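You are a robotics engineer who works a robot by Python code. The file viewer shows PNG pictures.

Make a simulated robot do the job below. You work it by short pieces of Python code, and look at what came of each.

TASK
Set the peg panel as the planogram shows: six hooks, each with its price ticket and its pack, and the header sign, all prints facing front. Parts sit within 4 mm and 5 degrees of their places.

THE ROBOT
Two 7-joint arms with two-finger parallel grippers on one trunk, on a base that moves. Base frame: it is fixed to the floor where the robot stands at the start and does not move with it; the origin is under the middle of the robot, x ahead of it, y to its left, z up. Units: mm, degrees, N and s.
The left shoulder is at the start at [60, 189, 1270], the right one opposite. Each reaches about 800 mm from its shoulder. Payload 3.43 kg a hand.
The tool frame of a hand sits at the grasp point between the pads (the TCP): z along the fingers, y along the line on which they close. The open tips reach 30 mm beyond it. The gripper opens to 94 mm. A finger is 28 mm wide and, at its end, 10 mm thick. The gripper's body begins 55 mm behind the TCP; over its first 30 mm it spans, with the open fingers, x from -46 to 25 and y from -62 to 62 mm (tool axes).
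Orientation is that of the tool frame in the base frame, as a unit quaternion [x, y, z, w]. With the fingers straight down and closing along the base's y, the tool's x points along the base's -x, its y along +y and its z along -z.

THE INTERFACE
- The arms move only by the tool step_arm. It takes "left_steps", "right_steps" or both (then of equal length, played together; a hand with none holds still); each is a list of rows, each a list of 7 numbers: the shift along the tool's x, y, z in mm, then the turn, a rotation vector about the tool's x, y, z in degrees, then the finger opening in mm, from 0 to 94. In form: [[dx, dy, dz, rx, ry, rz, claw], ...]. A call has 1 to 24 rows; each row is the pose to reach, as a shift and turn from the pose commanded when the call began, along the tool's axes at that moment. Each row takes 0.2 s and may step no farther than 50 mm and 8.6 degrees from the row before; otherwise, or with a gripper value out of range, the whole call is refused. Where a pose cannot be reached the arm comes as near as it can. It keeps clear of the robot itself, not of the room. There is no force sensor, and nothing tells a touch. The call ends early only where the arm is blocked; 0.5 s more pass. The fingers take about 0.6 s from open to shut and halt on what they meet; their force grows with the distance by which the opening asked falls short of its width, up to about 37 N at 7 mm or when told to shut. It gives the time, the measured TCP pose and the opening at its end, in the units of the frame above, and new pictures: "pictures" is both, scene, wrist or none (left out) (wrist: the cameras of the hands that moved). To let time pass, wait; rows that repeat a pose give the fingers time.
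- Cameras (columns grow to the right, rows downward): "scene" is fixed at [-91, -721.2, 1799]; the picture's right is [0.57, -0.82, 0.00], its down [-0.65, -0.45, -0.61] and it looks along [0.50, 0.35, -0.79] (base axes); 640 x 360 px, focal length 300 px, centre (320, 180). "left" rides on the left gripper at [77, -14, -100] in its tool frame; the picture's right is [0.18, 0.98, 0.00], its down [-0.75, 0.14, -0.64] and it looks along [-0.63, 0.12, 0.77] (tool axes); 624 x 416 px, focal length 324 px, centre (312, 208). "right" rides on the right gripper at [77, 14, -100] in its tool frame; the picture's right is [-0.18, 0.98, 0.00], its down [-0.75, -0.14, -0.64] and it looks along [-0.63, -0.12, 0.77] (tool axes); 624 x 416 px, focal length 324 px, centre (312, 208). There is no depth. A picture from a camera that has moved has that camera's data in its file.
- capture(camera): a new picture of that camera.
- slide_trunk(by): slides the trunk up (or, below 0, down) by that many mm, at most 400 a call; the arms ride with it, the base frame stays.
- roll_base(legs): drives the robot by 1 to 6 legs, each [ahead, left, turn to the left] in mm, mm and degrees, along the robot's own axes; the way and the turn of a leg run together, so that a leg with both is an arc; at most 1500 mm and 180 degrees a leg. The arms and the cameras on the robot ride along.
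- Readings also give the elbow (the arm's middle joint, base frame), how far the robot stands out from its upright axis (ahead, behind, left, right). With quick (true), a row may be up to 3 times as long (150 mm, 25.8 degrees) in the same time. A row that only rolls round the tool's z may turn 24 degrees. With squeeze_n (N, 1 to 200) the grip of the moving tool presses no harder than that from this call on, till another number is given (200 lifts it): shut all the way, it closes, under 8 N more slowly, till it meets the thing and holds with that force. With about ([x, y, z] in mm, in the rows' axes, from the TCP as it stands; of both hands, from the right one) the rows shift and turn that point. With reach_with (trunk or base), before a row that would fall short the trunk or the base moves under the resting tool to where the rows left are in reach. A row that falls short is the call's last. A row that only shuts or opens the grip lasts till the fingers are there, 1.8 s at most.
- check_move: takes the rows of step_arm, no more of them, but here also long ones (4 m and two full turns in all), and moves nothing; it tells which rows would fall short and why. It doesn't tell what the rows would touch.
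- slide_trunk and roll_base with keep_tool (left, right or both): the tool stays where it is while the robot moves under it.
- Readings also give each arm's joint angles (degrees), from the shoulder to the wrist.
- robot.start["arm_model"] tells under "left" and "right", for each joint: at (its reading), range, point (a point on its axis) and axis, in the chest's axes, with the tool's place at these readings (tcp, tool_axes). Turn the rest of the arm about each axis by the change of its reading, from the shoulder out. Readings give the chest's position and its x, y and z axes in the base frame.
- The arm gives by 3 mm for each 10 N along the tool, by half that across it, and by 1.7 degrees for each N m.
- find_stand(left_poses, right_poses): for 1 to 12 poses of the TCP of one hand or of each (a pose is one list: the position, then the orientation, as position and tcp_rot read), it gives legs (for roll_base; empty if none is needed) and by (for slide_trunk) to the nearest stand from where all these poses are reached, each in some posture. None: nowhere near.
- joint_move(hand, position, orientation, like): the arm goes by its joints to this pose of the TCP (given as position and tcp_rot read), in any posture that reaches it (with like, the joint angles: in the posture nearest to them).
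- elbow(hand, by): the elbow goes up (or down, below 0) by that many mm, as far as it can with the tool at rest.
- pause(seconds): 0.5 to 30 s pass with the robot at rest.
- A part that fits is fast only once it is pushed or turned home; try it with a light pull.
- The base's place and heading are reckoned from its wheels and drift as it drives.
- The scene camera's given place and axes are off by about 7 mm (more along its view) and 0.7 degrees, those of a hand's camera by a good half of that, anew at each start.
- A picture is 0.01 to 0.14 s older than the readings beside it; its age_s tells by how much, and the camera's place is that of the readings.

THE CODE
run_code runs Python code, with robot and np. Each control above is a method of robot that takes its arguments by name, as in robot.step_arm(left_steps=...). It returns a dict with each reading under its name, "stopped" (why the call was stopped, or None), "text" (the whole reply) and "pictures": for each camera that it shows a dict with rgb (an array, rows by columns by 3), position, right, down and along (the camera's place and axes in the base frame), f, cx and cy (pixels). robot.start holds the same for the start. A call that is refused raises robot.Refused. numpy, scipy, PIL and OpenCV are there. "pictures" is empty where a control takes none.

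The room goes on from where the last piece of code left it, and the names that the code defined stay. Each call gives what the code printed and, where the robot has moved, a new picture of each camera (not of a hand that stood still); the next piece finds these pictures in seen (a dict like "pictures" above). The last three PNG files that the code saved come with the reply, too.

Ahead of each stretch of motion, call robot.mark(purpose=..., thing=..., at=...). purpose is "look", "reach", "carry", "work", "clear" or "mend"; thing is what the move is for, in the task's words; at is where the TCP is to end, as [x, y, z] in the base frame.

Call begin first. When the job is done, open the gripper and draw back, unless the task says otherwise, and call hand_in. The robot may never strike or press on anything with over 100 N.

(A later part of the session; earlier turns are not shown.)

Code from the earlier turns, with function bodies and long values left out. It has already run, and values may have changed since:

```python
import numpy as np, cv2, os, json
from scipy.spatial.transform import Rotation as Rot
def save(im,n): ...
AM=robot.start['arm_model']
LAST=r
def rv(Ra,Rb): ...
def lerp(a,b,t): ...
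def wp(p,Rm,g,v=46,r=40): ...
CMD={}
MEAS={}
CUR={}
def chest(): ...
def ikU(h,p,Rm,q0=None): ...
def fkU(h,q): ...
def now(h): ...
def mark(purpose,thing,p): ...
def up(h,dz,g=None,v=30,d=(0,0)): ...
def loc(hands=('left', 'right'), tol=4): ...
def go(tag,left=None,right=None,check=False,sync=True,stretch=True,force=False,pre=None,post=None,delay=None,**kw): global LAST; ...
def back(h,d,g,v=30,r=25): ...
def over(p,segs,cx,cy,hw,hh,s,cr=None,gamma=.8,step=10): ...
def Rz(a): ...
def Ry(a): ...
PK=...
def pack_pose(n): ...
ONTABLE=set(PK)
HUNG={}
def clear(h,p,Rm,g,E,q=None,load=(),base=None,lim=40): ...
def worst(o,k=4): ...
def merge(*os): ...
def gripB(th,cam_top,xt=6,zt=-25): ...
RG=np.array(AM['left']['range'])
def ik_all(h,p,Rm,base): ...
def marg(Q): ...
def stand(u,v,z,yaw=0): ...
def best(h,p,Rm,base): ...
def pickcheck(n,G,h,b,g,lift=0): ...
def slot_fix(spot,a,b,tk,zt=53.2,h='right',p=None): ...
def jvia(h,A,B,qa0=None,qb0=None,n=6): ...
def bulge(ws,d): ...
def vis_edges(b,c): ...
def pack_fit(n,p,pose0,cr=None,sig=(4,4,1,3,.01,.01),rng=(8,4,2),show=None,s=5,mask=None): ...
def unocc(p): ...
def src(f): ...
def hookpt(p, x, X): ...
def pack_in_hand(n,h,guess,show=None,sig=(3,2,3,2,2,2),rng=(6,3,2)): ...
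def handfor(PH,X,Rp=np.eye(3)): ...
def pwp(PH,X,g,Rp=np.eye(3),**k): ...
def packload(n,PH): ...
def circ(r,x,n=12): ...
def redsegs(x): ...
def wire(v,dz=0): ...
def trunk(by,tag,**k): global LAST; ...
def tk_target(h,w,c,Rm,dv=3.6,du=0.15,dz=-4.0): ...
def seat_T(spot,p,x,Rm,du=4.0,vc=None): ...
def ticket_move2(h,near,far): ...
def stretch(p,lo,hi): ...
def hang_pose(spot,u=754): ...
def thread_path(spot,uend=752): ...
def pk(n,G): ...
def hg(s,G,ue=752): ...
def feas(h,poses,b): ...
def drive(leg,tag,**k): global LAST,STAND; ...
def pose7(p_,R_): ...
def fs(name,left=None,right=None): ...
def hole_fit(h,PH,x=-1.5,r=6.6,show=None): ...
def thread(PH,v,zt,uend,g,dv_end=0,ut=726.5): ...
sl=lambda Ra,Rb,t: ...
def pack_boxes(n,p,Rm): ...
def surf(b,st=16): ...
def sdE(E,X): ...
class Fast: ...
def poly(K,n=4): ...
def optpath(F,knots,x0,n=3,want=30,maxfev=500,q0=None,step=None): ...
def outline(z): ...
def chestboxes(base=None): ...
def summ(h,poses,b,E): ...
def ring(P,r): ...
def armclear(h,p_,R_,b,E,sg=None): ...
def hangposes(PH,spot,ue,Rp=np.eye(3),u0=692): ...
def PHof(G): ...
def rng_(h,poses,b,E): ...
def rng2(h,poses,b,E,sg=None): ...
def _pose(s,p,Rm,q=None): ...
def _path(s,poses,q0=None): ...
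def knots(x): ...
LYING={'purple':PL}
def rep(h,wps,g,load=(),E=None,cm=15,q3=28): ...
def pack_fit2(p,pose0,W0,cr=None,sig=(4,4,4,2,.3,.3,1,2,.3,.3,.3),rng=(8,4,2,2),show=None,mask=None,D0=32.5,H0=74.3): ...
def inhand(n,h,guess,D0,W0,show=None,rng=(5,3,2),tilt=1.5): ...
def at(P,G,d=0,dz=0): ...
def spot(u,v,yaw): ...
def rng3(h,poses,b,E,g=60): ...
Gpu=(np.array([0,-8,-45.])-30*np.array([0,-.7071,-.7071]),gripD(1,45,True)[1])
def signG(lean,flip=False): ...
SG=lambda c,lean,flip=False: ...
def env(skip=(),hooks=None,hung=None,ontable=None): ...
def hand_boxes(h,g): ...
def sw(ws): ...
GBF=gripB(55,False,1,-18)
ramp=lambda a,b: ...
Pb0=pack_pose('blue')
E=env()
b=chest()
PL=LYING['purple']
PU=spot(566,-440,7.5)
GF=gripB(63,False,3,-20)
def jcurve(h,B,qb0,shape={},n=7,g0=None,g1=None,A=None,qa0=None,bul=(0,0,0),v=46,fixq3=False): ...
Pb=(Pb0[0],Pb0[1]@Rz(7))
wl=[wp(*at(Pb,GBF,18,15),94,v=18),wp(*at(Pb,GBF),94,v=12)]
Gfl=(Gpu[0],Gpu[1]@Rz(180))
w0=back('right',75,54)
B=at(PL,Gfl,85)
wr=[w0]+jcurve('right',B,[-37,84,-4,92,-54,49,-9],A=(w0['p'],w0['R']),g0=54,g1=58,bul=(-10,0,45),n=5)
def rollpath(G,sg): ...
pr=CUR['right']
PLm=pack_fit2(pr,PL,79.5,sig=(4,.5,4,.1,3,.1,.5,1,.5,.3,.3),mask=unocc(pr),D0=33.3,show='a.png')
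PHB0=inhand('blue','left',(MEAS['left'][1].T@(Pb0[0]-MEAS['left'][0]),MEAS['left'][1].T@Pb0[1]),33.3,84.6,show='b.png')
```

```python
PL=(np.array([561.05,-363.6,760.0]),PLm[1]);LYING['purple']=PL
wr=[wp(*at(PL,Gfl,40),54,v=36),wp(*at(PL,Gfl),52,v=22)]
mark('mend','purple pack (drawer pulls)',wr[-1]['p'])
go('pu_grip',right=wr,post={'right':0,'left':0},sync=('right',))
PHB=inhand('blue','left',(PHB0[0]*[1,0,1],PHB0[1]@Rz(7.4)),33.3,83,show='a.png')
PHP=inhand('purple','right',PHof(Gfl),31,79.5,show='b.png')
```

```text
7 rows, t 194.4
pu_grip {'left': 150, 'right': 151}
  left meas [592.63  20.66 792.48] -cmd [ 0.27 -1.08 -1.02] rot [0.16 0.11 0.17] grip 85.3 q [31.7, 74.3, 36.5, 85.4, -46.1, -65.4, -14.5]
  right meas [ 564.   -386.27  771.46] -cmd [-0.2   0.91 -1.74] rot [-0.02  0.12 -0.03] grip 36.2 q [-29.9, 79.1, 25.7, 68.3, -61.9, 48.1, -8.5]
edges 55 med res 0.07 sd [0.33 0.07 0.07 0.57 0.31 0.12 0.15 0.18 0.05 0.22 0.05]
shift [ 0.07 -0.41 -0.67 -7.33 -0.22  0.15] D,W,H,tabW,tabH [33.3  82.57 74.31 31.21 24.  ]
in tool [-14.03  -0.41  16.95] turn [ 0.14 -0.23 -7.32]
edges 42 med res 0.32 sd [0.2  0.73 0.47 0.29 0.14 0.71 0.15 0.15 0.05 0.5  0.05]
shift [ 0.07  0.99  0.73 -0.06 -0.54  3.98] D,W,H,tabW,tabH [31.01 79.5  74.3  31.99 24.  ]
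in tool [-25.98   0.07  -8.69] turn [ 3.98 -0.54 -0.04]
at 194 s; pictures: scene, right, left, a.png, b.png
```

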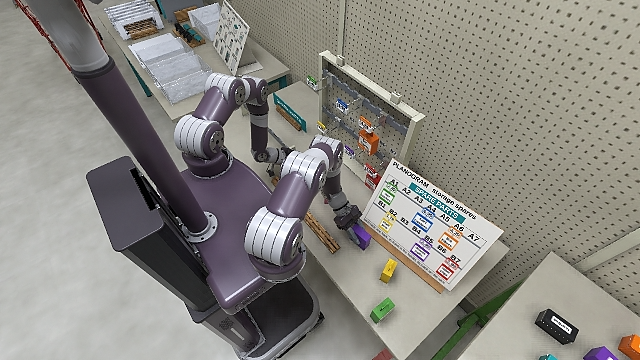

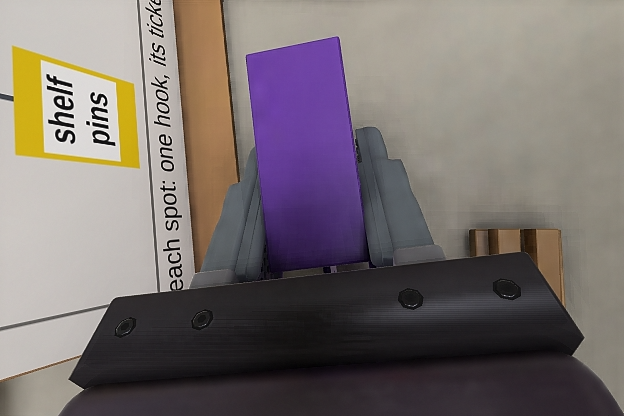

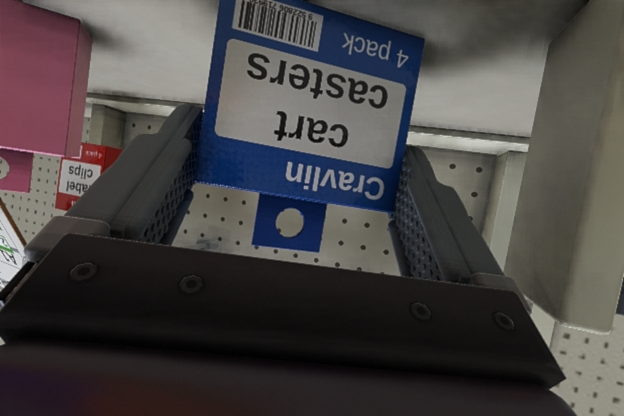

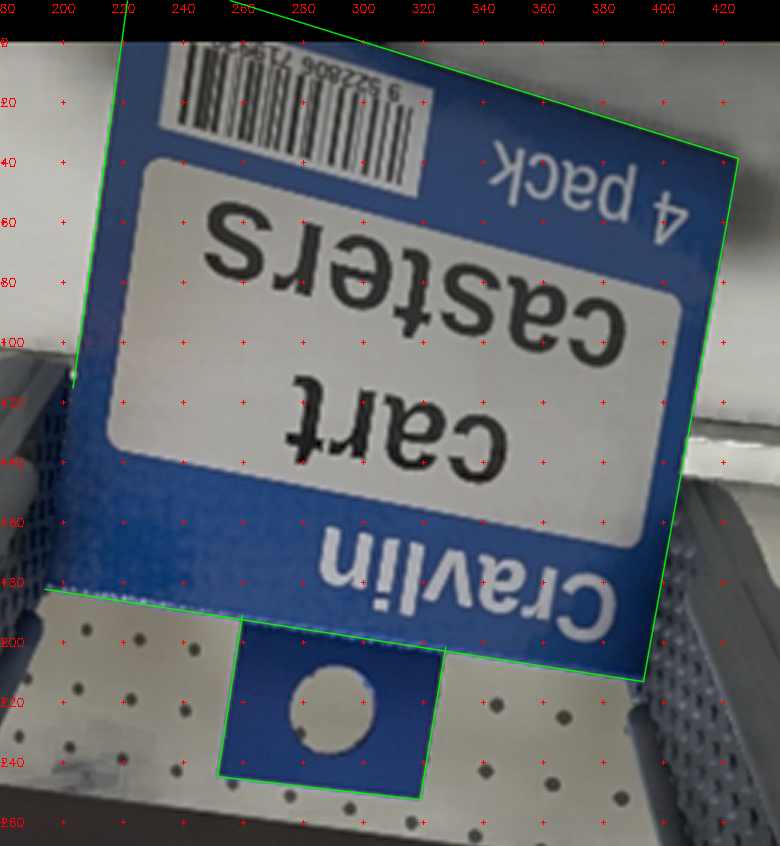

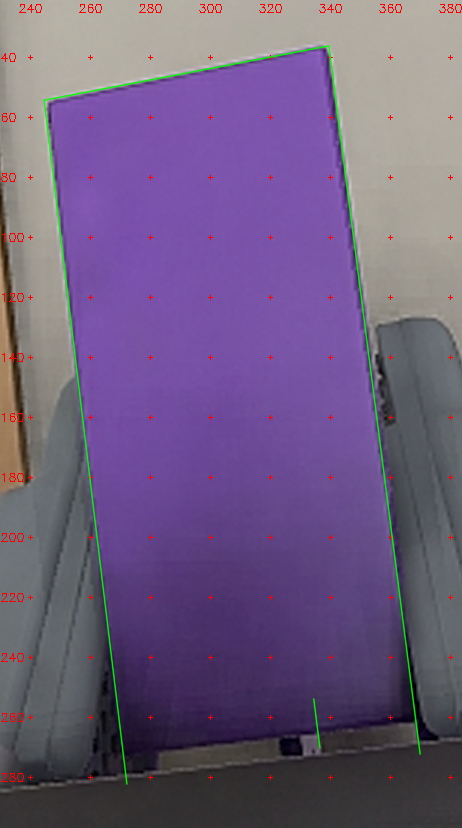

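```python
p,Rm=MEAS['right'];PHP=(Rm.T@(PL[0]-p)*[1,0,1],PHof(Gfl)[1]);print(PHP[0],PHof(Gfl)[0])
PHP0=inhand('purple','right',PHP,33,79.5,tilt=.3)
ONTABLE.discard('blue');LYING.pop('purple')
wl=[up('left',50,0,v=20,d=(-2,-6))];wr=[up('right',45,0,v=20)]
mark('carry','blue pack (cart casters)',wl[-1]['p'])
go('lift2',left=wl,right=wr)
PHB2=inhand('blue','left',PHB,33.3,82.6,show='a.png')
PHP2=inhand('purple','right',PHP0,33,79.5,show='b.png',tilt=.3)
```

```text
[-24.26  -0.    -8.1 ] [-26.16  -0.    -7.48]
edges 47 med res 0.17 sd [0.17 0.9  0.49 0.27 0.11 0.77 0.14 0.15 0.05 0.5  0.05]
shift [-0.16 -2.93  0.13 -0.21 -0.07  0.93] D,W,H,tabW,tabH [32.65 79.5  74.3  32.   24.  ]
in tool [-26.42  -0.16  -6.12] turn [ 0.93 -0.08 -0.21]
4 rows, t 195.6
lift2 {'left': 152, 'right': 153}
  left meas [590.5   15.63 844.62] -cmd [-0.14  0.96  2.14] rot [-0.11 -0.01  0.05] grip 85.3 q [30.8, 63.9, 38.8, 94.9, -44.8, -66.5, -15.4]
  right meas [ 564.71 -387.58  817.31] -cmd [ 0.71 -1.31  0.84] rot [ 0.1  -0.19 -0.12] grip 36.2 q [-29.8, 72.0, 23.1, 79.3, -63.0, 47.3, -7.0]
edges 59 med res 0.15 sd [0.34 0.09 0.07 0.5  0.3  0.1  0.15 0.12 0.05 0.23 0.05]
shift [ 0.14  0.02 -0.06  0.16  0.03  0.07] D,W,H,tabW,tabH [33.29 82.61 74.3  31.1  23.99]
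in tool [-14.06  -0.41  17.1 ] turn [0.07 0.03 0.16]
edges 27 med res 0.04 sd [0.45 0.63 0.38 0.69 0.18 0.3  0.15 0.15 0.05 0.5  0.05]
shift [ 0.05 -0.83 -0.54  0.16  0.06 -0.05] D,W,H,tabW,tabH [32.99 79.5  74.3  32.   24.  ]
in tool [-26.61  -0.11  -5.15] turn [-0.05  0.06  0.16]
at 196 s; pictures: scene, right, left, a.png, b.png
```

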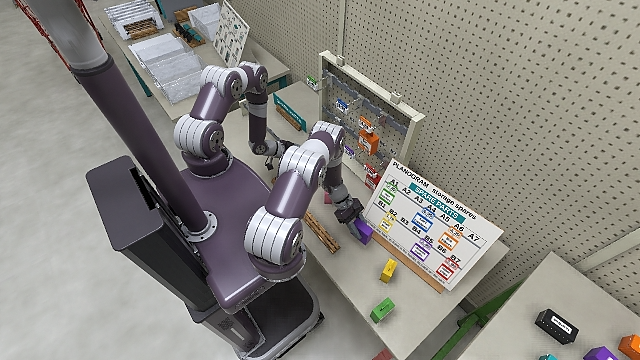

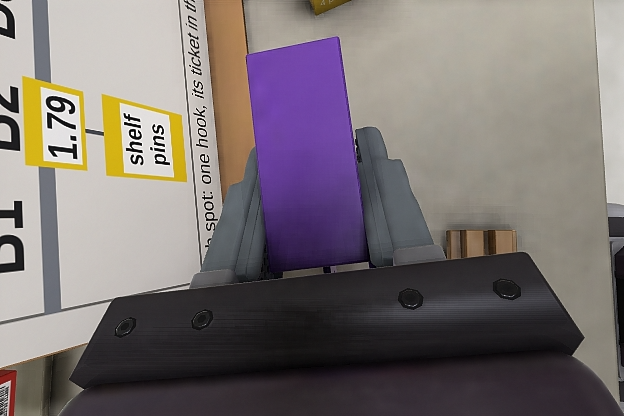

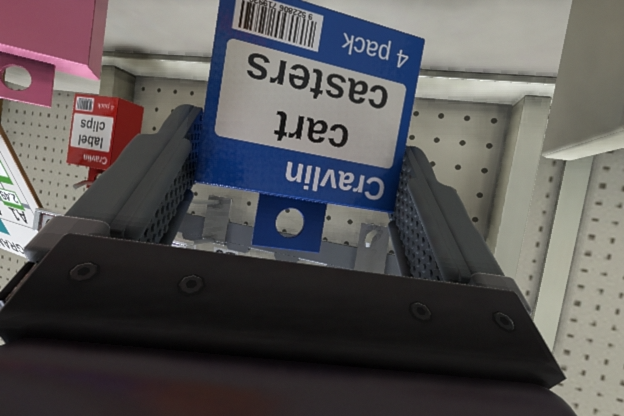

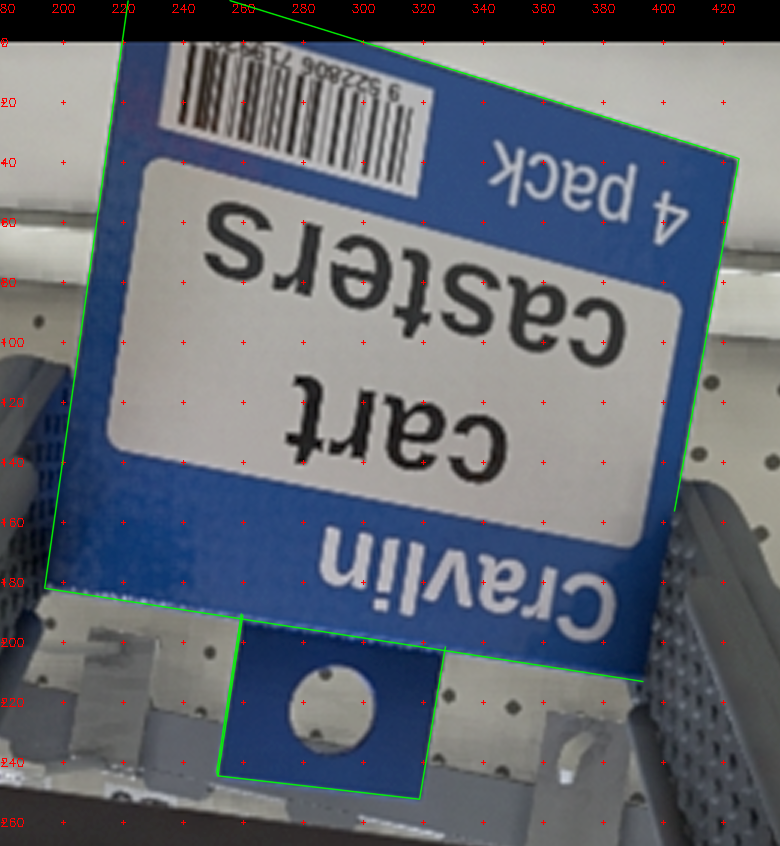

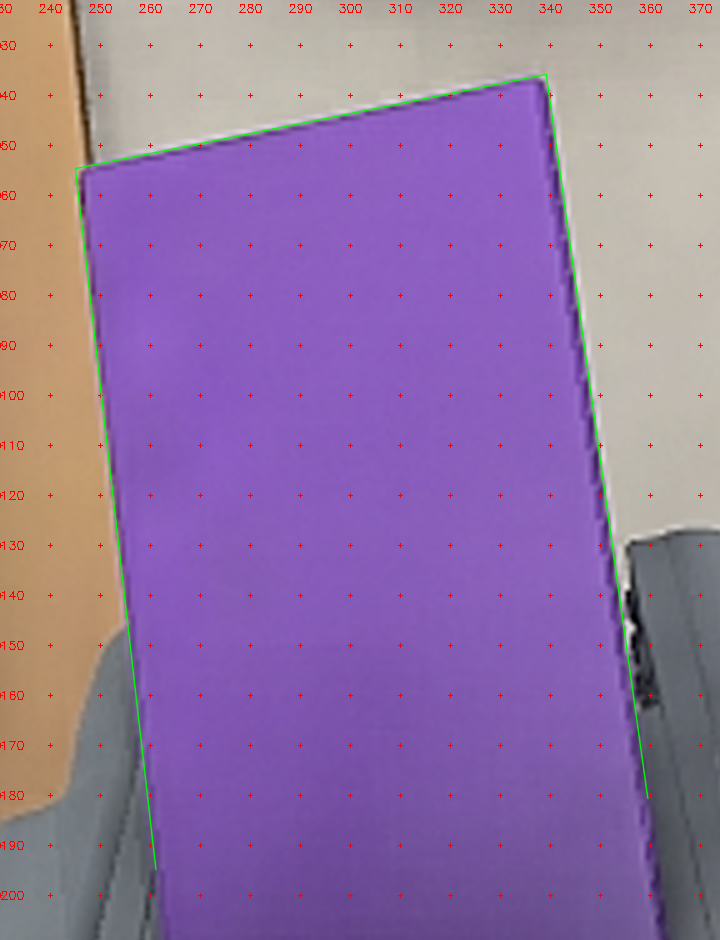

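```python
PHB=PHB2;PHP=(np.array([-25.4,-0.1,-6.8]),PHof(Gfl)[1])
def hw(PH,H,g,Rp,**k): return pwp(PH,np.array(H,float)-Rp@[0,0,11.9],g,Rp,**k)
def thread2(PH,v,zt,uend,g,Rp,dv_end=0,ut=726.5,k=.8,drop=8):
    return [hw(PH,[ut-10,v,zt+.3],g,Rp,v=14*k,r=4),hw(PH,[ut+.5,v,zt-.2],g,Rp,v=8*k,r=4),hw(PH,[ut+11.5,v,zt-4.6],g,Rp,v=8*k,r=4),hw(PH,[uend,v+dv_end,zt-5],g,Rp,v=8*k,r=2),hw(PH,[uend,v+dv_end,zt-drop],g,Rp,v=4*k)]
E=env()
for pit in (-4,-6,-8):
  for ue in (746,749,752):
    th=thread2(PHB,-85.2,1067.7,ue,0,Ry(pit))
    print(pit,ue,worst(merge(*[clear('left',w['p'],w['R'],g,E) for w in th for g in (85,94)]),3),best('left',th[-1]['p'],th[-1]['R'],chest()))
RpB=Ry(-6);pre=hw(PHB,[690,-85.2,1068.5],0,RpB)
print(best('left',pre['p'],pre['R'],chest()))
for b_ in E:
    if b_.n.startswith('A4'): print(b_.n,b_.c-b_.h,b_.c+b_.h)
```

```text
-4 746 [('bump', 'A4holder', 6.5), ('bump', 'A4ticket', 9.0), ('block', 'A4holder', 17.2)] [[-10, -2, 92, 56, -148, 27, 160], [-10, 38, 20, 111, 19, -49, -3]]
-4 749 [('bump', 'A4holder', 3.5), ('bump', 'A4ticket', 6.0), ('block', 'A4holder', 14.3)] [[-10, -1, 92, 55, -147, 27, 160], [-10, 38, 20, 111, 19, -49, -3]]
-4 752 [('bump', 'A4holder', 0.5), ('bump', 'A4ticket', 3.0), ('block', 'A4holder', 11.3)] [[-10, -1, 92, 54, -147, 27, 159], [-10, 39, 20, 110, 19, -48, -4]]
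-6 746 [('bump', 'A4holder', 8.3), ('bump', 'A4ticket', 10.8), ('block', 'A4holder', 18.4)] [[-11, -1, 92, 56, -150, 31, 163], [-11, 39, 20, 112, 19, -52, -2]]
-6 749 [('bump', 'A4holder', 5.3), ('bump', 'A4ticket', 7.8), ('block', 'A4holder', 15.4)] [[-10, 0, 92, 55, -150, 30, 163], [-10, 40, 20, 111, 19, -52, -2]]
-6 752 [('bump', 'A4holder', 2.3), ('bump', 'A4ticket', 4.8), ('block', 'A4holder', 12.4)] [[-10, 0, 92, 54, -150, 30, 162], [-10, 40, 20, 110, 19, -51, -3]]
-8 746 [('bump', 'A4holder', 10.1), ('bump', 'A4ticket', 12.6), ('block', 'A4holder', 19.5)] [[-11, 0, 92, 56, -152, 34, 166], [-11, 41, 20, 112, 18, -56, -1]]
-8 749 [('bump', 'A4holder', 7.1), ('bump', 'A4ticket', 9.6), ('block', 'A4holder', 16.5)] [[-11, 1, 92, 55, -152, 33, 165], [-11, 41, 20, 111, 18, -55, -1]]
-8 752 [('bump', 'A4holder', 4.1), ('bump', 'A4ticket', 6.6), ('block', 'A4holder', 13.5)] [[-10, 1, 92, 54, -152, 33, 165], [-10, 41, 20, 111, 18, -55, -2]]
[[-13, -12, 92, 75, -152, 37, 168], [-13, 31, 28, 120, 19, -59, 0]]
A4holder [ 710.5 -115.1 1091.9] [ 723.   -55.7 1115.4]
A4upwire [ 723.   -87.7 1102.4] [ 803.   -83.1 1109.9]
A4plate [ 802.  -100.4 1057.4] [ 814.5  -70.4 1113.4]
A4lowwire [ 726.   -87.7 1058.4] [ 803.   -83.1 1067.4]
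A4ticket [ 713.  -111.4 1094.4] [ 719.   -59.4 1129.9]
at 196 s; pictures: none, as the robot has not moved
```

```python
RpB=Ry(-7)
pre=hw(PHB,[690,-85.2,1068.5],0,RpB,v=30)
mid=lerp(now('left'),(pre['p'],pre['R'],0),.75)
wl=[wp(mid[0]+[-14,0,14],mid[1],0,v=34,r=60),pre]
rep('left',wl,85,load=packload('blue',PHB))
PU=spot(566,-440,7.5)
a=now('right');c=handfor(PHP,PU[0]+[0,0,42],PU[1]);e=handfor(PHP,PU[0]+[0,0,12],PU[1]);d=handfor(PHP,PU[0]+[0,0,-.2],PU[1])
wr=[wp(a[0]+(c[0]-a[0])*t,sl(a[1],c[1]@Rz(-180),t)@Rz(180*t),0) for t in (.25,.5,.75,1)]+[wp(*e,0,v=24,r=6),wp(*d,0,v=6)]
rep('right',wr,36,load=packload('purple',PHP))
go('t',left=wl,right=wr,check=True)
```

```text
[593  11 856] [('rackR', 45), ('rackbar', 56)] [28, 66, 32, 101, -41, -69, -15]
[601  -2 883] [('B2holder', 59), ('B2ticket', 62)] [23, 64, 28, 109, -34, -73, -14]
[609 -15 912] [('B2holder', 50), ('B2ticket', 53)] [18, 59, 28, 115, -26, -76, -11]
[616 -29 942] [('B2holder', 42), ('B2ticket', 45)] [12, 53, 28, 119, -18, -77, -8]
[624 -42 971] [('B2holder', 36), ('B2ticket', 40)] [6, 48, 28, 122, -10, -77, -4]
[ 633  -55 1000] [('B2holder', 35), ('B2ticket', 39)] [0, 41, 28, 125, -2, -74, 0]
[ 646  -69 1025] [('B5ticket', 31), ('B5holder', 38)] [-6, 36, 28, 124, 7, -69, 2]
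[ 662  -82 1044] [('A4lowwire', 27), ('A4holder', 34)] [-11, 33, 28, 122, 15, -64, 2]
[ 670  -87 1052] [('A4lowwire', 18), ('A4holder', 23)] [-13, 31, 28, 120, 19, -61, 1]
[ 565 -388  817] [('table', 44), ('planobase', 50)] [-29, 70, 28, 75, -62, 48, -7]
[ 565 -389  817] [('table', 43), ('planobase', 48)] [-29, 70, 28, 75, -63, 48, -1]
[ 565 -391  817] [('table', 41), ('planobase', 47)] [-29, 70, 28, 75, -63, 48, 7]
[ 565 -393  817] [('table', 39), ('planobase', 48)] [-28, 70, 28, 75, -63, 48, 15]
[ 565 -394  817] [('table', 38), ('planobase', 49)] [-28, 70, 28, 75, -64, 47, 23]
[ 565 -396  816] [('table', 36), ('planobase', 49)] [-28, 70, 28, 75, -64, 47, 31]
[ 565 -398  816] [('table', 35), ('planobase', 47)] [-28, 70, 28, 76, -64, 47, 39]
[ 565 -400  816] [('table', 34), ('planobase', 47)] [-27, 70, 28, 76, -65, 47, 47]
[ 565 -401  816] [('table', 33), ('planobase', 48)] [-27, 70, 28, 76, -65, 47, 55]
[ 565 -403  816] [('table', 32), ('planobase', 49)] [-27, 70, 28, 76, -66, 47, 63]
[ 565 -405  816] [('table', 32), ('planobase', 49)] [-27, 70, 28, 76, -66, 47, 71]
[ 565 -406  816] [('table', 32), ('planobase', 50)] [-27, 70, 28, 76, -66, 47, 79]
[ 565 -408  815] [('table', 31), ('planobase', 51)] [-26, 70, 28, 77, -67, 47, 87]
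[ 565 -410  815] [('table', 32), ('planobase', 51)] [-26, 70, 28, 77, -67, 47, 95]
[ 565 -412  815] [('table', 32), ('planobase', 51)] [-26, 70, 28, 77, -67, 47, 103]
[ 564 -413  815] [('table', 33), ('rail', 51)] [-26, 70, 28, 77, -68, 47, 111]
[ 564 -415  815] [('table', 33), ('planobase', 51)] [-25, 70, 28, 77, -68, 46, 119]
[ 564 -417  815] [('table', 34), ('planobase', 50)] [-25, 70, 28, 77, -68, 46, 127]
[ 564 -418  814] [('table', 35), ('planobase', 50)] [-25, 70, 28, 77, -69, 46, 135]
[ 564 -420  814] [('table', 36), ('planobase', 50)] [-25, 71, 28, 78, -69, 46, 143]
[ 564 -422  814] [('table', 38), ('planobase', 50)] [-24, 71, 28, 78, -70, 46, 151]
[ 564 -424  814] [('table', 39), ('planobase', 50)] [-24, 71, 28, 78, -70, 46, 159]
[ 564 -425  814] [('table', 41), ('planobase', 51)] [-24, 71, 28, 78, -70, 46, 167]
[ 564 -427  810] [('table', 39), ('planobase', 50)] [-24, 66, 40, 68, -68, 47, 171]
[ 564 -427  786] [('table', 15), ('planobase', 39)] [-24, 71, 40, 63, -68, 47, 171]
[ 564 -427  776] [('table', 5), ('planobase', 32)] [-24, 73, 40, 60, -68, 47, 171]
[ 564 -427  771] [('table', 0), ('planobase', 29)] [-24, 74, 40, 59, -67, 47, 171]
t 27 rows: right hand would fall short: row 22, 23, 24 (row 22: joint 7 at its end (1 is at the shoulder); short by 2.0 mm and 6.0 degrees; another posture of the arm reaches the last pose; with reach_with the robot looks for a place from which the rows are in reach)
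at 196 s; pictures: scene
```

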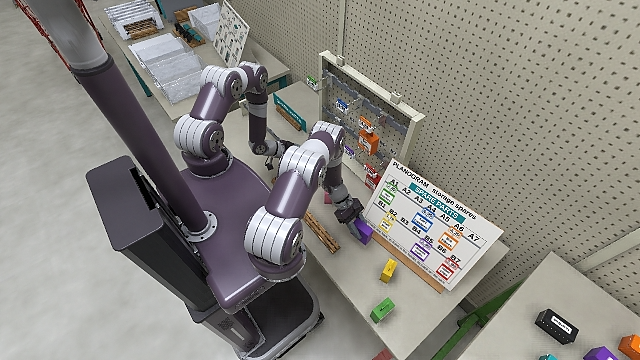

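```python
def qat(h,P,q3=24,sg=1,b=None):
    global RG
    old=RG.copy();RG=RG.copy();RG[6]=[-200,200]
    Q=ik_all(h,P[0],P[1],b or chest());RG=old
    Q=Q[Q[:,5]*sg>0]
    return np.round(Q[abs(Q[:,2]-q3).argmin()]).astype(int).tolist() if len(Q) else None
for (u,v) in((566,-440),(566,-400),(580,-440),(545,-420)):
  for yw in (-15,-5,7.5,20,30):
    P=spot(u,v,yw);print(u,v,yw,qat('right',handfor(PHP,*P)),'front',qat('right',at(P,GF),28,-1),qat('right',at(P,GF,40,20),28,-1))
```

```text
566 -440 -15 [-20, 85, 20, 59, -45, 55, 164] front [-15, 91, 28, 97, 26, -95, 17] [-23, 88, 28, 109, 34, -100, 27]
566 -440 -5 [-22, 82, 24, 63, -55, 50, 168] front [-1, 92, 28, 98, 6, -101, 4] [-3, 91, 28, 110, 8, -111, 7]
566 -440 7.5 [-24, 80, 24, 72, -71, 46, 176] front [17, 92, 28, 97, -22, -97, -15] [25, 89, 28, 109, -29, -104, -23]
566 -440 20 [-25, 80, 24, 80, -89, 45, -174] front [30, 89, 28, 94, -43, -85, -24] [40, 85, 28, 106, -51, -85, -33]
566 -440 30 [-25, 80, 24, 86, -105, 47, -166] front [36, 87, 28, 90, -57, -75, -24] [46, 81, 28, 101, -64, -74, -30]
566 -400 -15 None front [-28, 90, 28, 95, 38, -89, 22] [-39, 86, 28, 107, 46, -90, 32]
566 -400 -5 [-27, 83, 24, 58, -48, 54, 165] front [-17, 92, 28, 97, 20, -98, 13] [-24, 89, 28, 109, 27, -105, 22]
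566 -400 7.5 [-29, 81, 24, 68, -62, 48, 171] front [1, 92, 28, 98, -8, -101, -5] [4, 90, 28, 110, -11, -111, -9]
566 -400 20 [-31, 80, 24, 76, -79, 45, -180] front [17, 91, 28, 96, -33, -92, -20] [27, 87, 28, 108, -41, -95, -30]
566 -400 30 [-31, 80, 24, 82, -94, 45, -172] front [26, 89, 28, 93, -48, -82, -24] [36, 83, 28, 104, -55, -81, -33]
580 -440 -15 [-19, 99, -8, 73, -46, 55, 164] front [-13, 90, 28, 96, 25, -93, 15] [-21, 87, 28, 108, 32, -99, 24]
580 -440 -5 [-21, 83, 24, 59, -54, 52, 164] front [-1, 91, 28, 97, 5, -99, 4] [-3, 89, 28, 109, 7, -108, 6]
580 -440 7.5 [-23, 81, 24, 69, -69, 47, 172] front [16, 91, 28, 96, -20, -95, -13] [22, 88, 28, 108, -26, -102, -20]
580 -440 20 [-24, 80, 24, 77, -88, 45, -178] front [28, 88, 28, 93, -42, -84, -21] [37, 84, 28, 104, -49, -85, -30]
580 -440 30 [-24, 80, 24, 84, -103, 46, -170] front [34, 87, 28, 89, -56, -75, -22] [43, 81, 28, 99, -62, -74, -28]
545 -420 -15 [-23, 83, 24, 60, -43, 54, 167] front [-25, 93, 28, 98, 35, -94, 24] [-37, 89, 28, 110, 45, -95, 36]
545 -420 -5 [-26, 81, 24, 67, -53, 49, 171] front [-11, 94, 28, 100, 15, -104, 11] [-18, 93, 28, 111, 22, -112, 19]
545 -420 7.5 [-28, 80, 24, 75, -68, 45, 179] front [11, 94, 28, 100, -17, -103, -12] [18, 93, 28, 111, -24, -111, -21]
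545 -420 20 [-30, 80, 24, 82, -86, 44, -171] front [27, 92, 28, 97, -41, -90, -26] [40, 88, 28, 109, -50, -90, -37]
545 -420 30 [-30, 80, 24, 88, -101, 46, -163] front [35, 89, 28, 94, -55, -79, -29] [46, 84, 28, 105, -63, -76, -36]
at 196 s; pictures: none, as the robot has not moved
```

```python
def rollset(PU):
    a=now('right');c=handfor(PHP,PU[0]+[0,0,42],PU[1]);e=handfor(PHP,PU[0]+[0,0,12],PU[1]);d=handfor(PHP,PU[0]+[0,0,-.2],PU[1])
    return [wp(a[0]+(c[0]-a[0])*t,sl(a[1],c[1]@Rz(-180),t)@Rz(180*t),0) for t in (.25,.5,.75,1)]+[wp(*e,0,v=24,r=6),wp(*d,0,v=6)]
for u,v,yw in((580,-440,2),(580,-440,0),(580,-440,-3),(584,-430,2),(584,-430,0)):
    P=spot(u,v,yw);w=rollset(P);print(u,v,yw,qat('right',handfor(PHP,*P)),end=' ')
    ok=go('t',right=w+[wp(*at(P,(-PHP[1].T@PHP[0],PHP[1].T),70),54)],check=True)
```

```text
580 -440 2 [-22, 82, 24, 65, -62, 49, 168] t 29 rows: right hand would fall short: row 20, 21, 22, 23, 24 (row 20: joint 7 at its end (1 is at the shoulder); short by 1.0 mm and 14.0 degrees; another posture of the arm reaches the last pose; with reach_with the robot looks for a place from which the rows are in reach)
580 -440 0 [-22, 82, 24, 63, -59, 50, 167] t 30 rows: right hand would fall short: row 20, 21, 22, 23, 24 (row 20: joint 7 at its end (1 is at the shoulder); short by 0.0 mm and 14.0 degrees; another posture of the arm reaches the last pose; with reach_with the robot looks for a place from which the rows are in reach)
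580 -440 -3 [-21, 83, 24, 61, -56, 51, 165] t 30 rows: right hand would fall short: row 19, 20, 21, 22, 23, 24 (row 19: joint 7 at its end (1 is at the shoulder); short by 1.0 mm and 23.0 degrees; another posture of the arm reaches the last pose; with reach_with the robot looks for a place from which the rows are in reach)
584 -430 2 [-23, 82, 24, 63, -59, 50, 166] t 29 rows: right hand would fall short: row 20, 21, 22, 23, 24 (row 20: joint 7 at its end (1 is at the shoulder); short by 1.0 mm and 16.0 degrees; another posture of the arm reaches the last pose; with reach_with the robot looks for a place from which the rows are in reach)
584 -430 0 [-23, 83, 24, 61, -57, 51, 165] t 30 rows: right hand would fall short: row 20, 21, 22, 23, 24 (row 20: joint 7 at its end (1 is at the shoulder); short by 0.0 mm and 16.0 degrees; another posture of the arm reaches the last pose; with reach_with the robot looks for a place from which the rows are in reach)
at 196 s; pictures: scene
```

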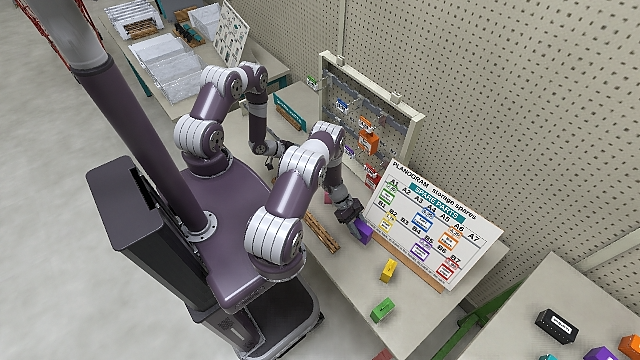

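```python
print(AM['right']['range'],AM['right']['at'],LAST['right_joint angles'])
for sg in (1,-1):
    rows=[[0,0,0,0,0,sg*a,0] for a in (30,60,90,120,140,150,155,160,165,170,175,179)]
    print(sg,robot.check_move(right_steps=rows)['text'])
for u,v,yw in((566,-440,7.5),(566,-440,12),(566,-440,18),(566,-420,7.5),(580,-440,12)):
    P=spot(u,v,yw);w=rollset(P);print(u,v,yw,qat('right',handfor(PHP,*P)),end=' ')
    ok=go('t',right=w,check=True)
```

```text
[[-129.0, 129.0], [-18.0, 155.0], [-26.0, 95.0], [2.0, 147.0], [-164.0, 164.0], [-115.0, 55.0], [-172.0, 172.0]] [-2.97, -5.89, -0.6, 131.48, 0.0, 55.0, 2.97] [-29.8, 72.0, 23.1, 79.3, -63.0, 47.3, -7.0]
1 every row is in reach
-1 right hand would fall short: row 11, 12 (row 11: joint 7 at its end (1 is at the shoulder); short by 1.0 mm and 6.0 degrees; another posture of the arm reaches the last pose; with reach_with the robot looks for a place from which the rows are in reach)
566 -440 7.5 [-24, 80, 24, 72, -71, 46, 176] t 27 rows: right hand would fall short: row 22, 23, 24 (row 22: joint 7 at its end (1 is at the shoulder); short by 2.0 mm and 6.0 degrees; another posture of the arm reaches the last pose; with reach_with the robot looks for a place from which the rows are in reach)
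566 -440 12 [-24, 80, 24, 75, -77, 45, 179] t 26 rows: every row is in reach
566 -440 18 [-25, 80, 24, 79, -86, 45, -176] t 26 rows: every row is in reach
566 -420 7.5 [-26, 81, 24, 70, -66, 47, 173] t 27 rows: right hand would fall short: row 22, 23, 24 (row 22: joint 7 at its end (1 is at the shoulder); short by 1.0 mm and 9.0 degrees; another posture of the arm reaches the last pose; with reach_with the robot looks for a place from which the rows are in reach)
580 -440 12 [-23, 80, 24, 72, -75, 46, 175] t 26 rows: every row is in reach
at 196 s; pictures: scene
```

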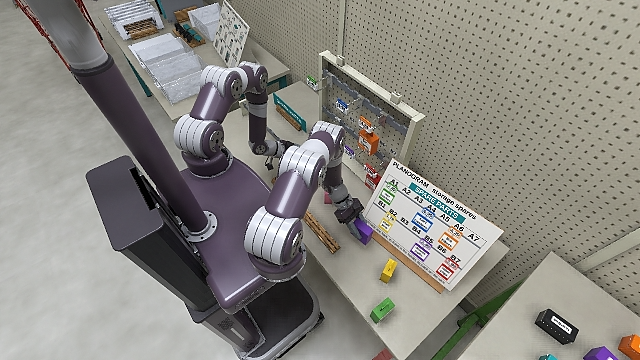

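```python
def torows(c,ps):
    out=[];prev=np.zeros(3)
    for p,Rm,g in ps:
        r=np.array(rv(c[1],Rm));n=np.linalg.norm(r)
        if n>120:
            r2=r*(n-360)/n
            if np.linalg.norm(r2-prev)<np.linalg.norm(r-prev): r=r2
        prev=r;out.append([float(x) for x in np.round(np.r_[c[1].T@(p-c[0]),r,np.clip(g,0,94)],3)])
    return out
for u,v,yw in((566,-440,7.5),(575,-440,3),(580,-440,0)):
    P=spot(u,v,yw);w=rollset(P);print(u,v,yw,qat('right',handfor(PHP,*P)),end=' ')
    ok=go('t',left=wl,right=w+[wp(*at(P,(-PHP[1].T@PHP[0],PHP[1].T),70),54)],check=True)
```

```text
566 -440 7.5 [-24, 80, 24, 72, -71, 46, 176] t 29 rows: every row is in reach
575 -440 3 [-22, 81, 24, 67, -64, 48, 170] t 29 rows: every row is in reach
580 -440 0 [-22, 82, 24, 63, -59, 50, 167] t 30 rows: every row is in reach
at 196 s; pictures: scene
```

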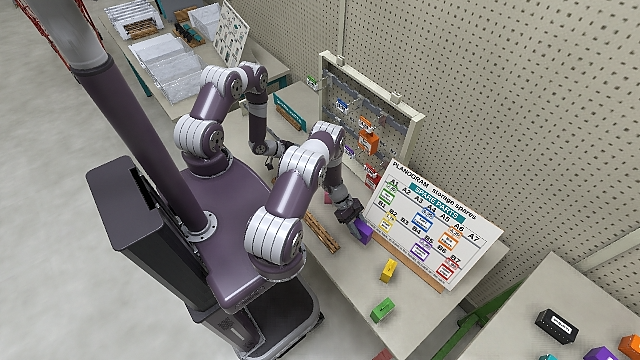

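```python
PU=spot(578,-440,2);wr=rollset(PU)[:-1];wr[-1]['p']=wr[-1]['p']-[0,0,4]
mark('carry','blue pack (cart casters)',wl[-1]['p'])
go('bl_pre',left=wl,right=wr)
loc(('left',),5)
PHB2=inhand('blue','left',PHB,33.3,82.6)
y=hole_fit('left',PHB2,show='a.png')
PHP2=inhand('purple','right',PHP2,33,79.5,tilt=.3)
p,Rm=MEAS['left'];print('hole at',p+Rm@(PHB2[0]+PHB2[1]@[0,y[0],11.9+y[1]]),'pack rot',rv(np.eye(3),Rm@PHB2[1]))
```

```text
26 rows, t 202.1
bl_pre {'left': 154, 'right': 155}
  left meas [ 672.09  -88.38 1051.71] -cmd [ 2.24 -0.93 -0.63] rot [ 0.01 -0.11  0.19] grip 85.3 q [-13.0, 28.1, 32.1, 118.6, 19.6, -60.8, 0.5]
  right meas [ 578.5  -426.11  777.18] -cmd [ 0.85  0.75 -2.35] rot [ 0.18 -0.24  0.04] grip 36.2 q [-22.8, 71.1, 46.6, 48.0, -57.7, 51.7, 162.9]
holes 154 13 13
  left loc [ 669.14  -88.78 1051.25] -cmd [-0.71 -1.34 -1.09] rot [-0.05 -0.03  0.24] dp [-1.42 -0.21 -0.3   0.06  0.09  0.03]
edges 56 med res 0.14 sd [0.38 0.09 0.08 0.49 0.32 0.11 0.15 0.12 0.05 0.21 0.05]
shift [-0.16  0.14  0.36 -0.31  0.42 -0.3 ] D,W,H,tabW,tabH [33.31 82.6  74.3  31.31 24.  ]
in tool [-14.28  -0.26  16.78] turn [-0.3   0.42 -0.31]
edges 10 med res 0.25 sd [0.14 0.15 0.1 ]
hole offset (y,z,r) [-0.38  0.08  0.1 ]
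edges 36 med res 0.19 sd [0.18 0.4  0.19 0.32 0.18 0.31 0.12 0.15 0.05 0.5  0.05]
shift [ 0.1   2.01  1.5  -0.26  0.07 -0.05] D,W,H,tabW,tabH [32.28 79.5  74.3  31.99 24.  ]
in tool [-26.28  -0.01  -7.63] turn [-0.05  0.07 -0.26]
hole at [ 689.17  -86.81 1067.85] pack rot [-0.05 -6.58 -0.41]
at 202 s; pictures: scene, right, left, a.png
```

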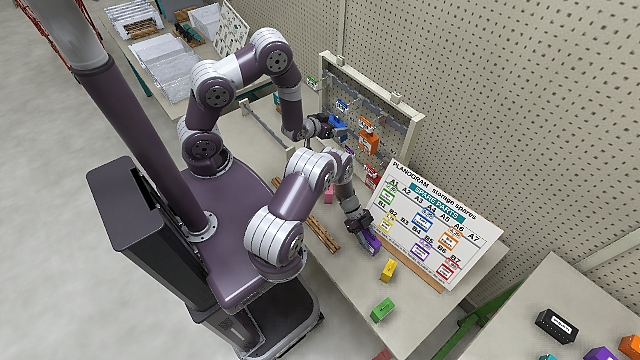

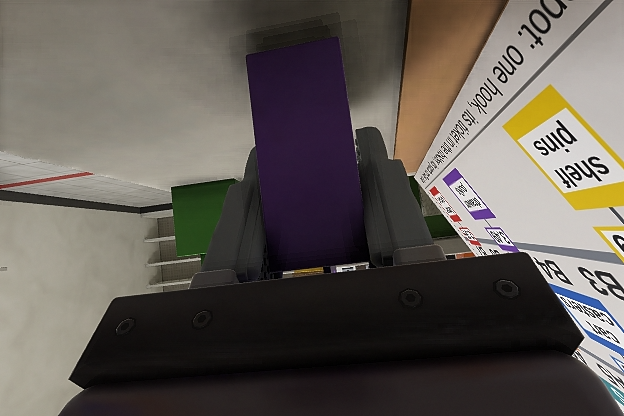

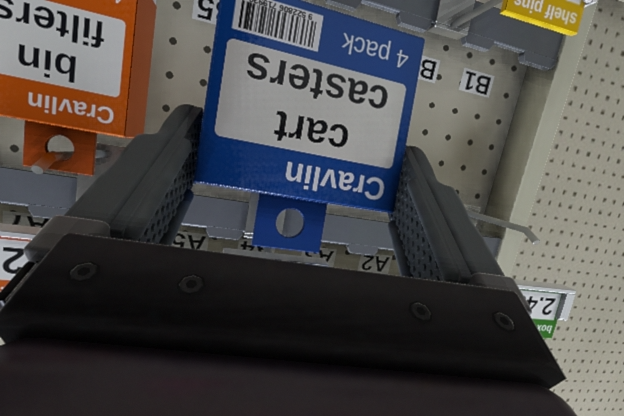

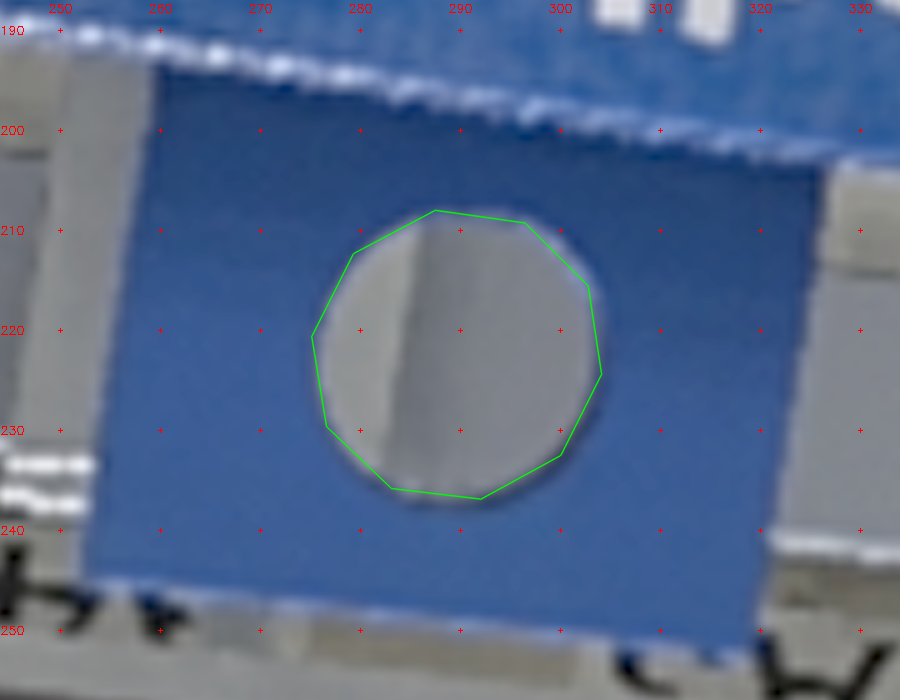

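```python
def wire2(v,z): return np.array([[(802,v,z-2.5),(737,v,z-4.6)],[(737,v,z-4.6),(726.4,v,z)]],float)
segs=np.vstack([wire2(94.6,1067.7),wire2(-85.2,1067.7),wire2(-205,1067.7)])
pl=CUR['left']
save(over(pl,segs,500,225,60,35,8),'a.png');save(over(pl,segs,60,160,60,35,8),'b.png');save(over(pl,segs,290,205,60,45,6),'c.png')
th=thread2(PHB2,-85.0,1067.7,749.5,0,RpB)
print(worst(merge(*[clear('left',w['p'],w['R'],g,env()) for w in th for g in (85,94)]),3))
```

```text
[('bump', 'A4holder', 5.8), ('bump', 'A4ticket', 8.3), ('block', 'A4holder', 15.4)]
at 202 s; pictures: a.png, b.png, c.png
```

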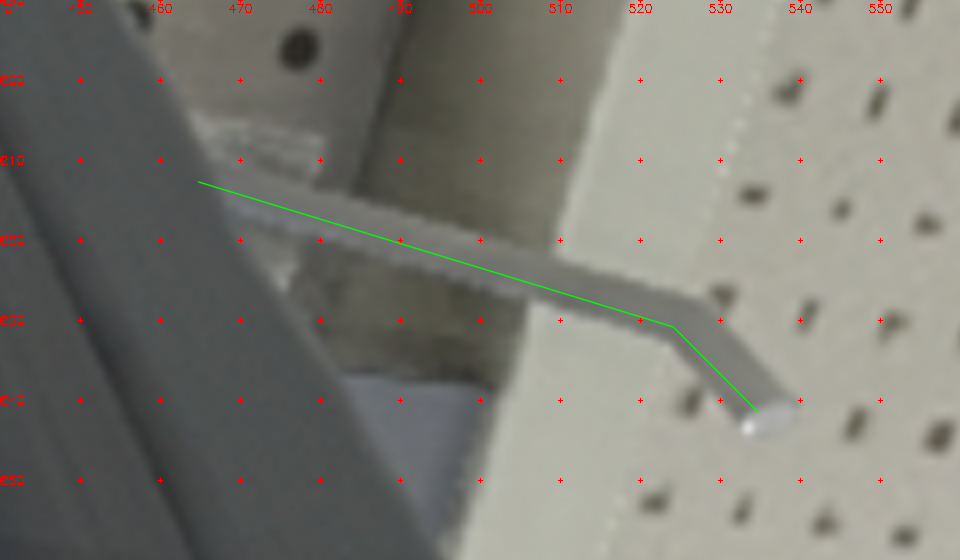

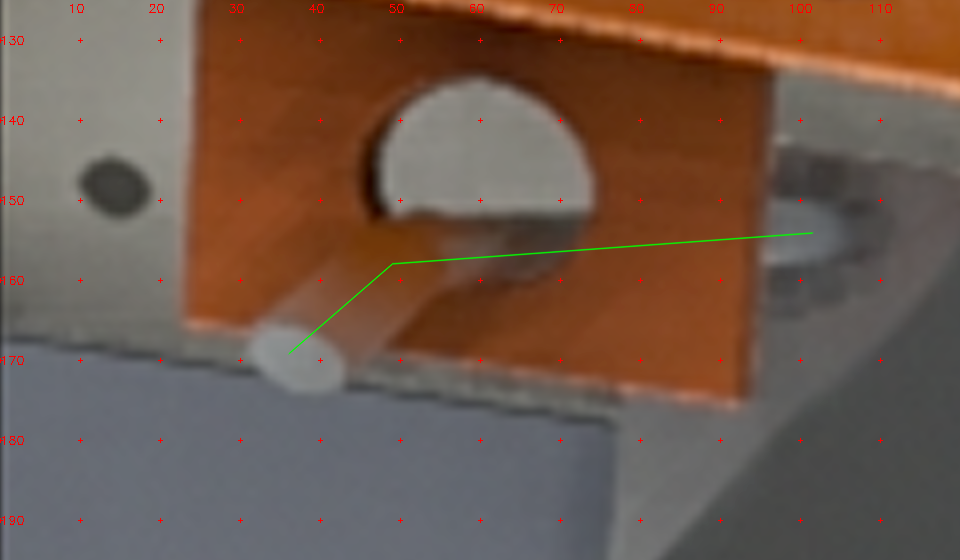

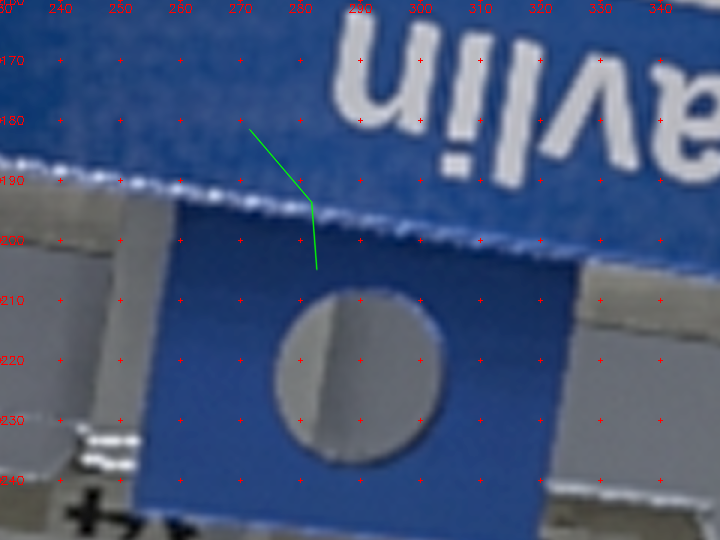

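```python
p,Rm=MEAS['right'];print('purple top',p+Rm@PHP[0],rv(PU[1],Rm@PHP[1]))
PHB=(PHB2[0]+PHB2[1]@[0,-.3,0],PHB2[1])
wl=thread2(PHB,-85.0,1067.7,749.5,0,RpB)
wr=[pwp(PHP,PU[0]+[0,0,-.3],0,PU[1],v=5)]
mark('carry','blue pack (cart casters)',wl[-1]['p'])
go('bl_thr',left=wl,right=wr,stretch=False)
PHB3=inhand('blue','left',PHB,33.3,82.6)
p,Rm=MEAS['left'];print('hole at',p+Rm@(PHB3[0]+PHB3[1]@[0,0,11.9]))
save(over(CUR['left'],wire2(-85.2,1067.7),290,215,60,45,8),'a.png')
```

```text
purple top [ 577.26 -439.39  800.01] [-0.24  0.1  -0.17]
9 rows, t 204.2
bl_thr {'left': 156, 'right': 157}
  left meas [ 730.43  -86.21 1042.37] -cmd [ 0.83  0.98 -0.66] rot [ 0.14  0.23 -0.33] grip 85.3 q [-10.3, 35.3, 27.8, 107.2, 18.8, -53.0, -2.2]
  right meas [ 577.78 -427.44  771.6 ] -cmd [ 0.14 -0.59  0.37] rot [ 0.06 -0.35  0.04] grip 36.2 q [-22.7, 72.5, 46.1, 46.9, -57.7, 51.7, 162.7]
edges 56 med res 0.06 sd [0.33 0.09 0.07 0.5  0.3  0.11 0.15 0.12 0.05 0.21 0.05]
shift [-0.13  0.24  0.04  0.12 -0.06  0.08] D,W,H,tabW,tabH [33.3  82.6  74.3  31.07 23.99]
in tool [-14.23  -0.3   16.65] turn [ 0.08 -0.06  0.12]
hole at [ 750.24  -83.68 1058.98]
at 204 s; pictures: scene, right, left, a.png
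```

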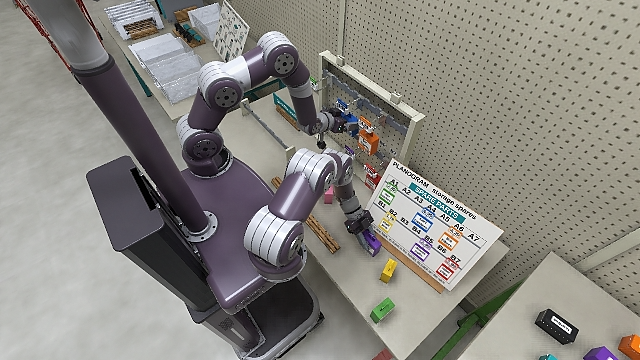

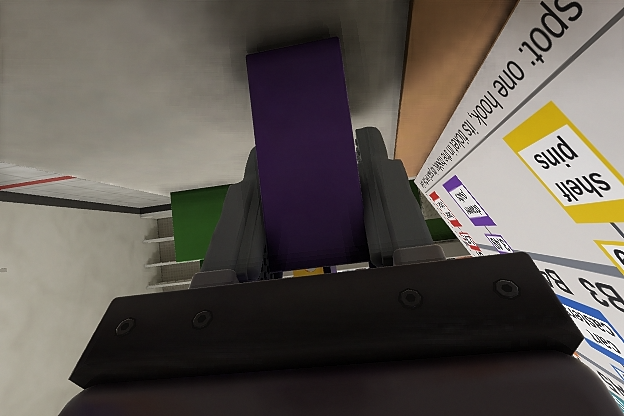

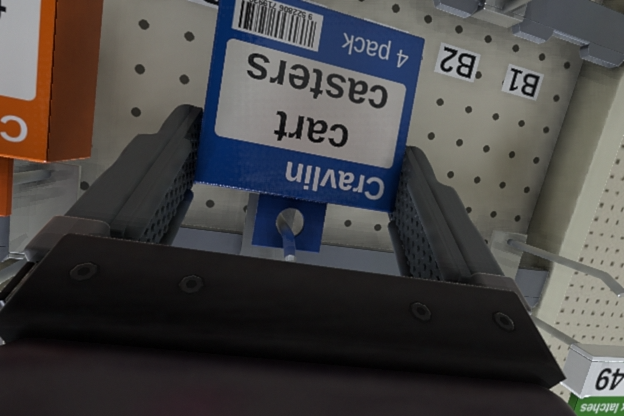

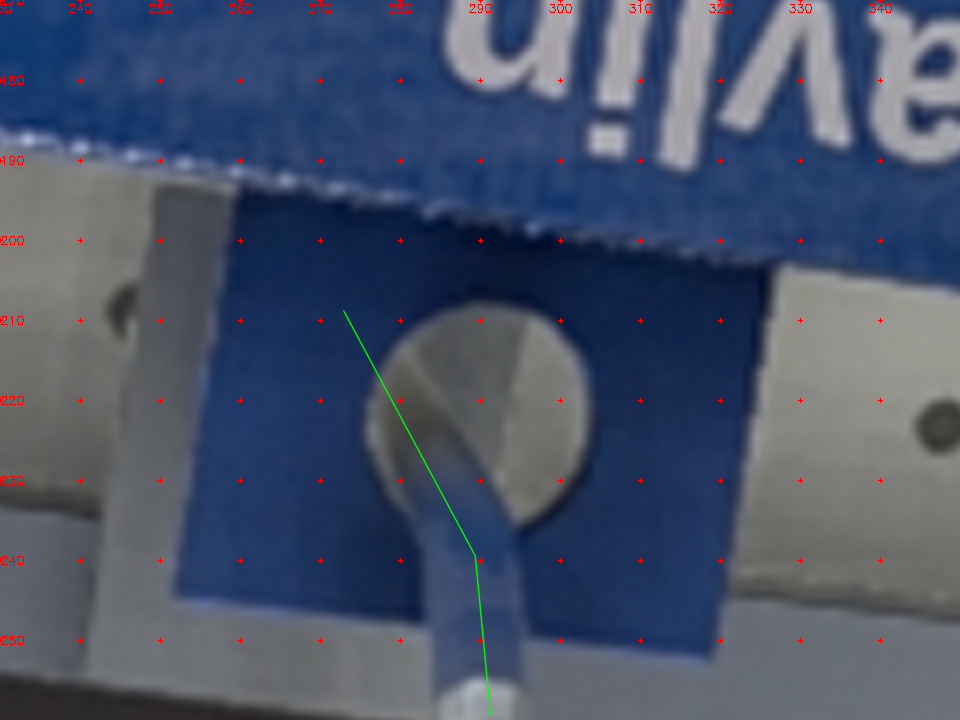

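```python
HUNG['blue']='A4';PK['purple']=(577.0,-440.2,1.9,79.5);ONTABLE.add('purple')
E=env(skip=('sign',))
for bs in((245,60),(245,100),(230,80)):
  for flip in (False,True):
    for lean in (20,30):
      pick=SG([756.5,364.4,782],lean,flip);pre=SG([756.5,364.4+20,850],lean,flip);pl1=SG([822.5,-85.9,1169.5+52],lean,flip);pl0=SG([822.5,-85.9,1169.5+52+45],lean,flip)
      print(bs,flip,lean,'pick',[rng3('left',[pre,pick],stand(*bs,z),E,20) for z in(1200,1230)],'place',[rng3('left',[pl0,pl1],stand(*bs,z),E,20) for z in(1230,1300,1380)])
      if bs==(245,60) and lean==30: print('   ',best('left',*pick,stand(*bs,1230)),best('left',*pl1,stand(*bs,1380)))
```

```text
(245, 60) False 20 pick ['(m 8 e208 c 99)   ', '(m 9 e208 c 99)   '] place ['        .         ', '        .         ', '(m 2 e176 c 99)   ']
(245, 60) False 30 pick ['(m14 e184 c 99)   ', '(m14 e184 c 99)   '] place ['        .         ', '(m11 e176 c 99)   ', '(m14 e176 c 99)   ']
    [[27, 95, -4, 51, -148, -57, 40]] [[-23, 65, -4, 52, -148, -60, 98]]
(245, 60) True 20 pick ['(m 8 e208 c 99)   ', '(m 9 e208 c 99)   '] place ['        .         ', '        .         ', '(m 2 e176 c 99)   ']
(245, 60) True 30 pick ['(m14 e184 c 99)   ', '(m14 e184 c 99)   '] place ['        .         ', '(m11 e176 c 99)   ', '(m14 e176 c 99)   ']
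    [[27, 95, -4, 51, -148, -57, -140]] [[-23, 65, -4, 52, -148, -60, -82]]
(245, 100) False 20 pick ['(m11 e208 c 99)   ', '(m12 e208 c 99)   '] place ['        .         ', '        .         ', '        .         ']
(245, 100) False 30 pick ['(m17 e184 c 99)   ', '(m18 e184 c 99)   '] place ['        .         ', '        .         ', '(m12 e176 c 99)   ']
(245, 100) True 20 pick ['(m11 e208 c 99)   ', '(m12 e208 c 99)   '] place ['        .         ', '        .         ', '        .         ']
(245, 100) True 30 pick ['(m17 e184 c 99)   ', '(m18 e184 c 99)   '] place ['        .         ', '        .         ', '(m12 e176 c 99)   ']
(230, 80) False 20 pick ['(m 8 e208 c 99)   ', '(m 9 e208 c 99)   '] place ['        .         ', '        .         ', '        .         ']
(230, 80) False 30 pick ['(m15 e184 c 99)   ', '(m15 e184 c 99)   '] place ['        .         ', '        .         ', '(m12 e176 c 99)   ']
(230, 80) True 20 pick ['(m 8 e208 c 99)   ', '(m 9 e208 c 99)   '] place ['        .         ', '        .         ', '        .         ']
(230, 80) True 30 pick ['(m15 e184 c 99)   ', '(m15 e184 c 99)   '] place ['        .         ', '        .         ', '(m12 e176 c 99)   ']
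at 204 s; pictures: none, as the robot has not moved
```

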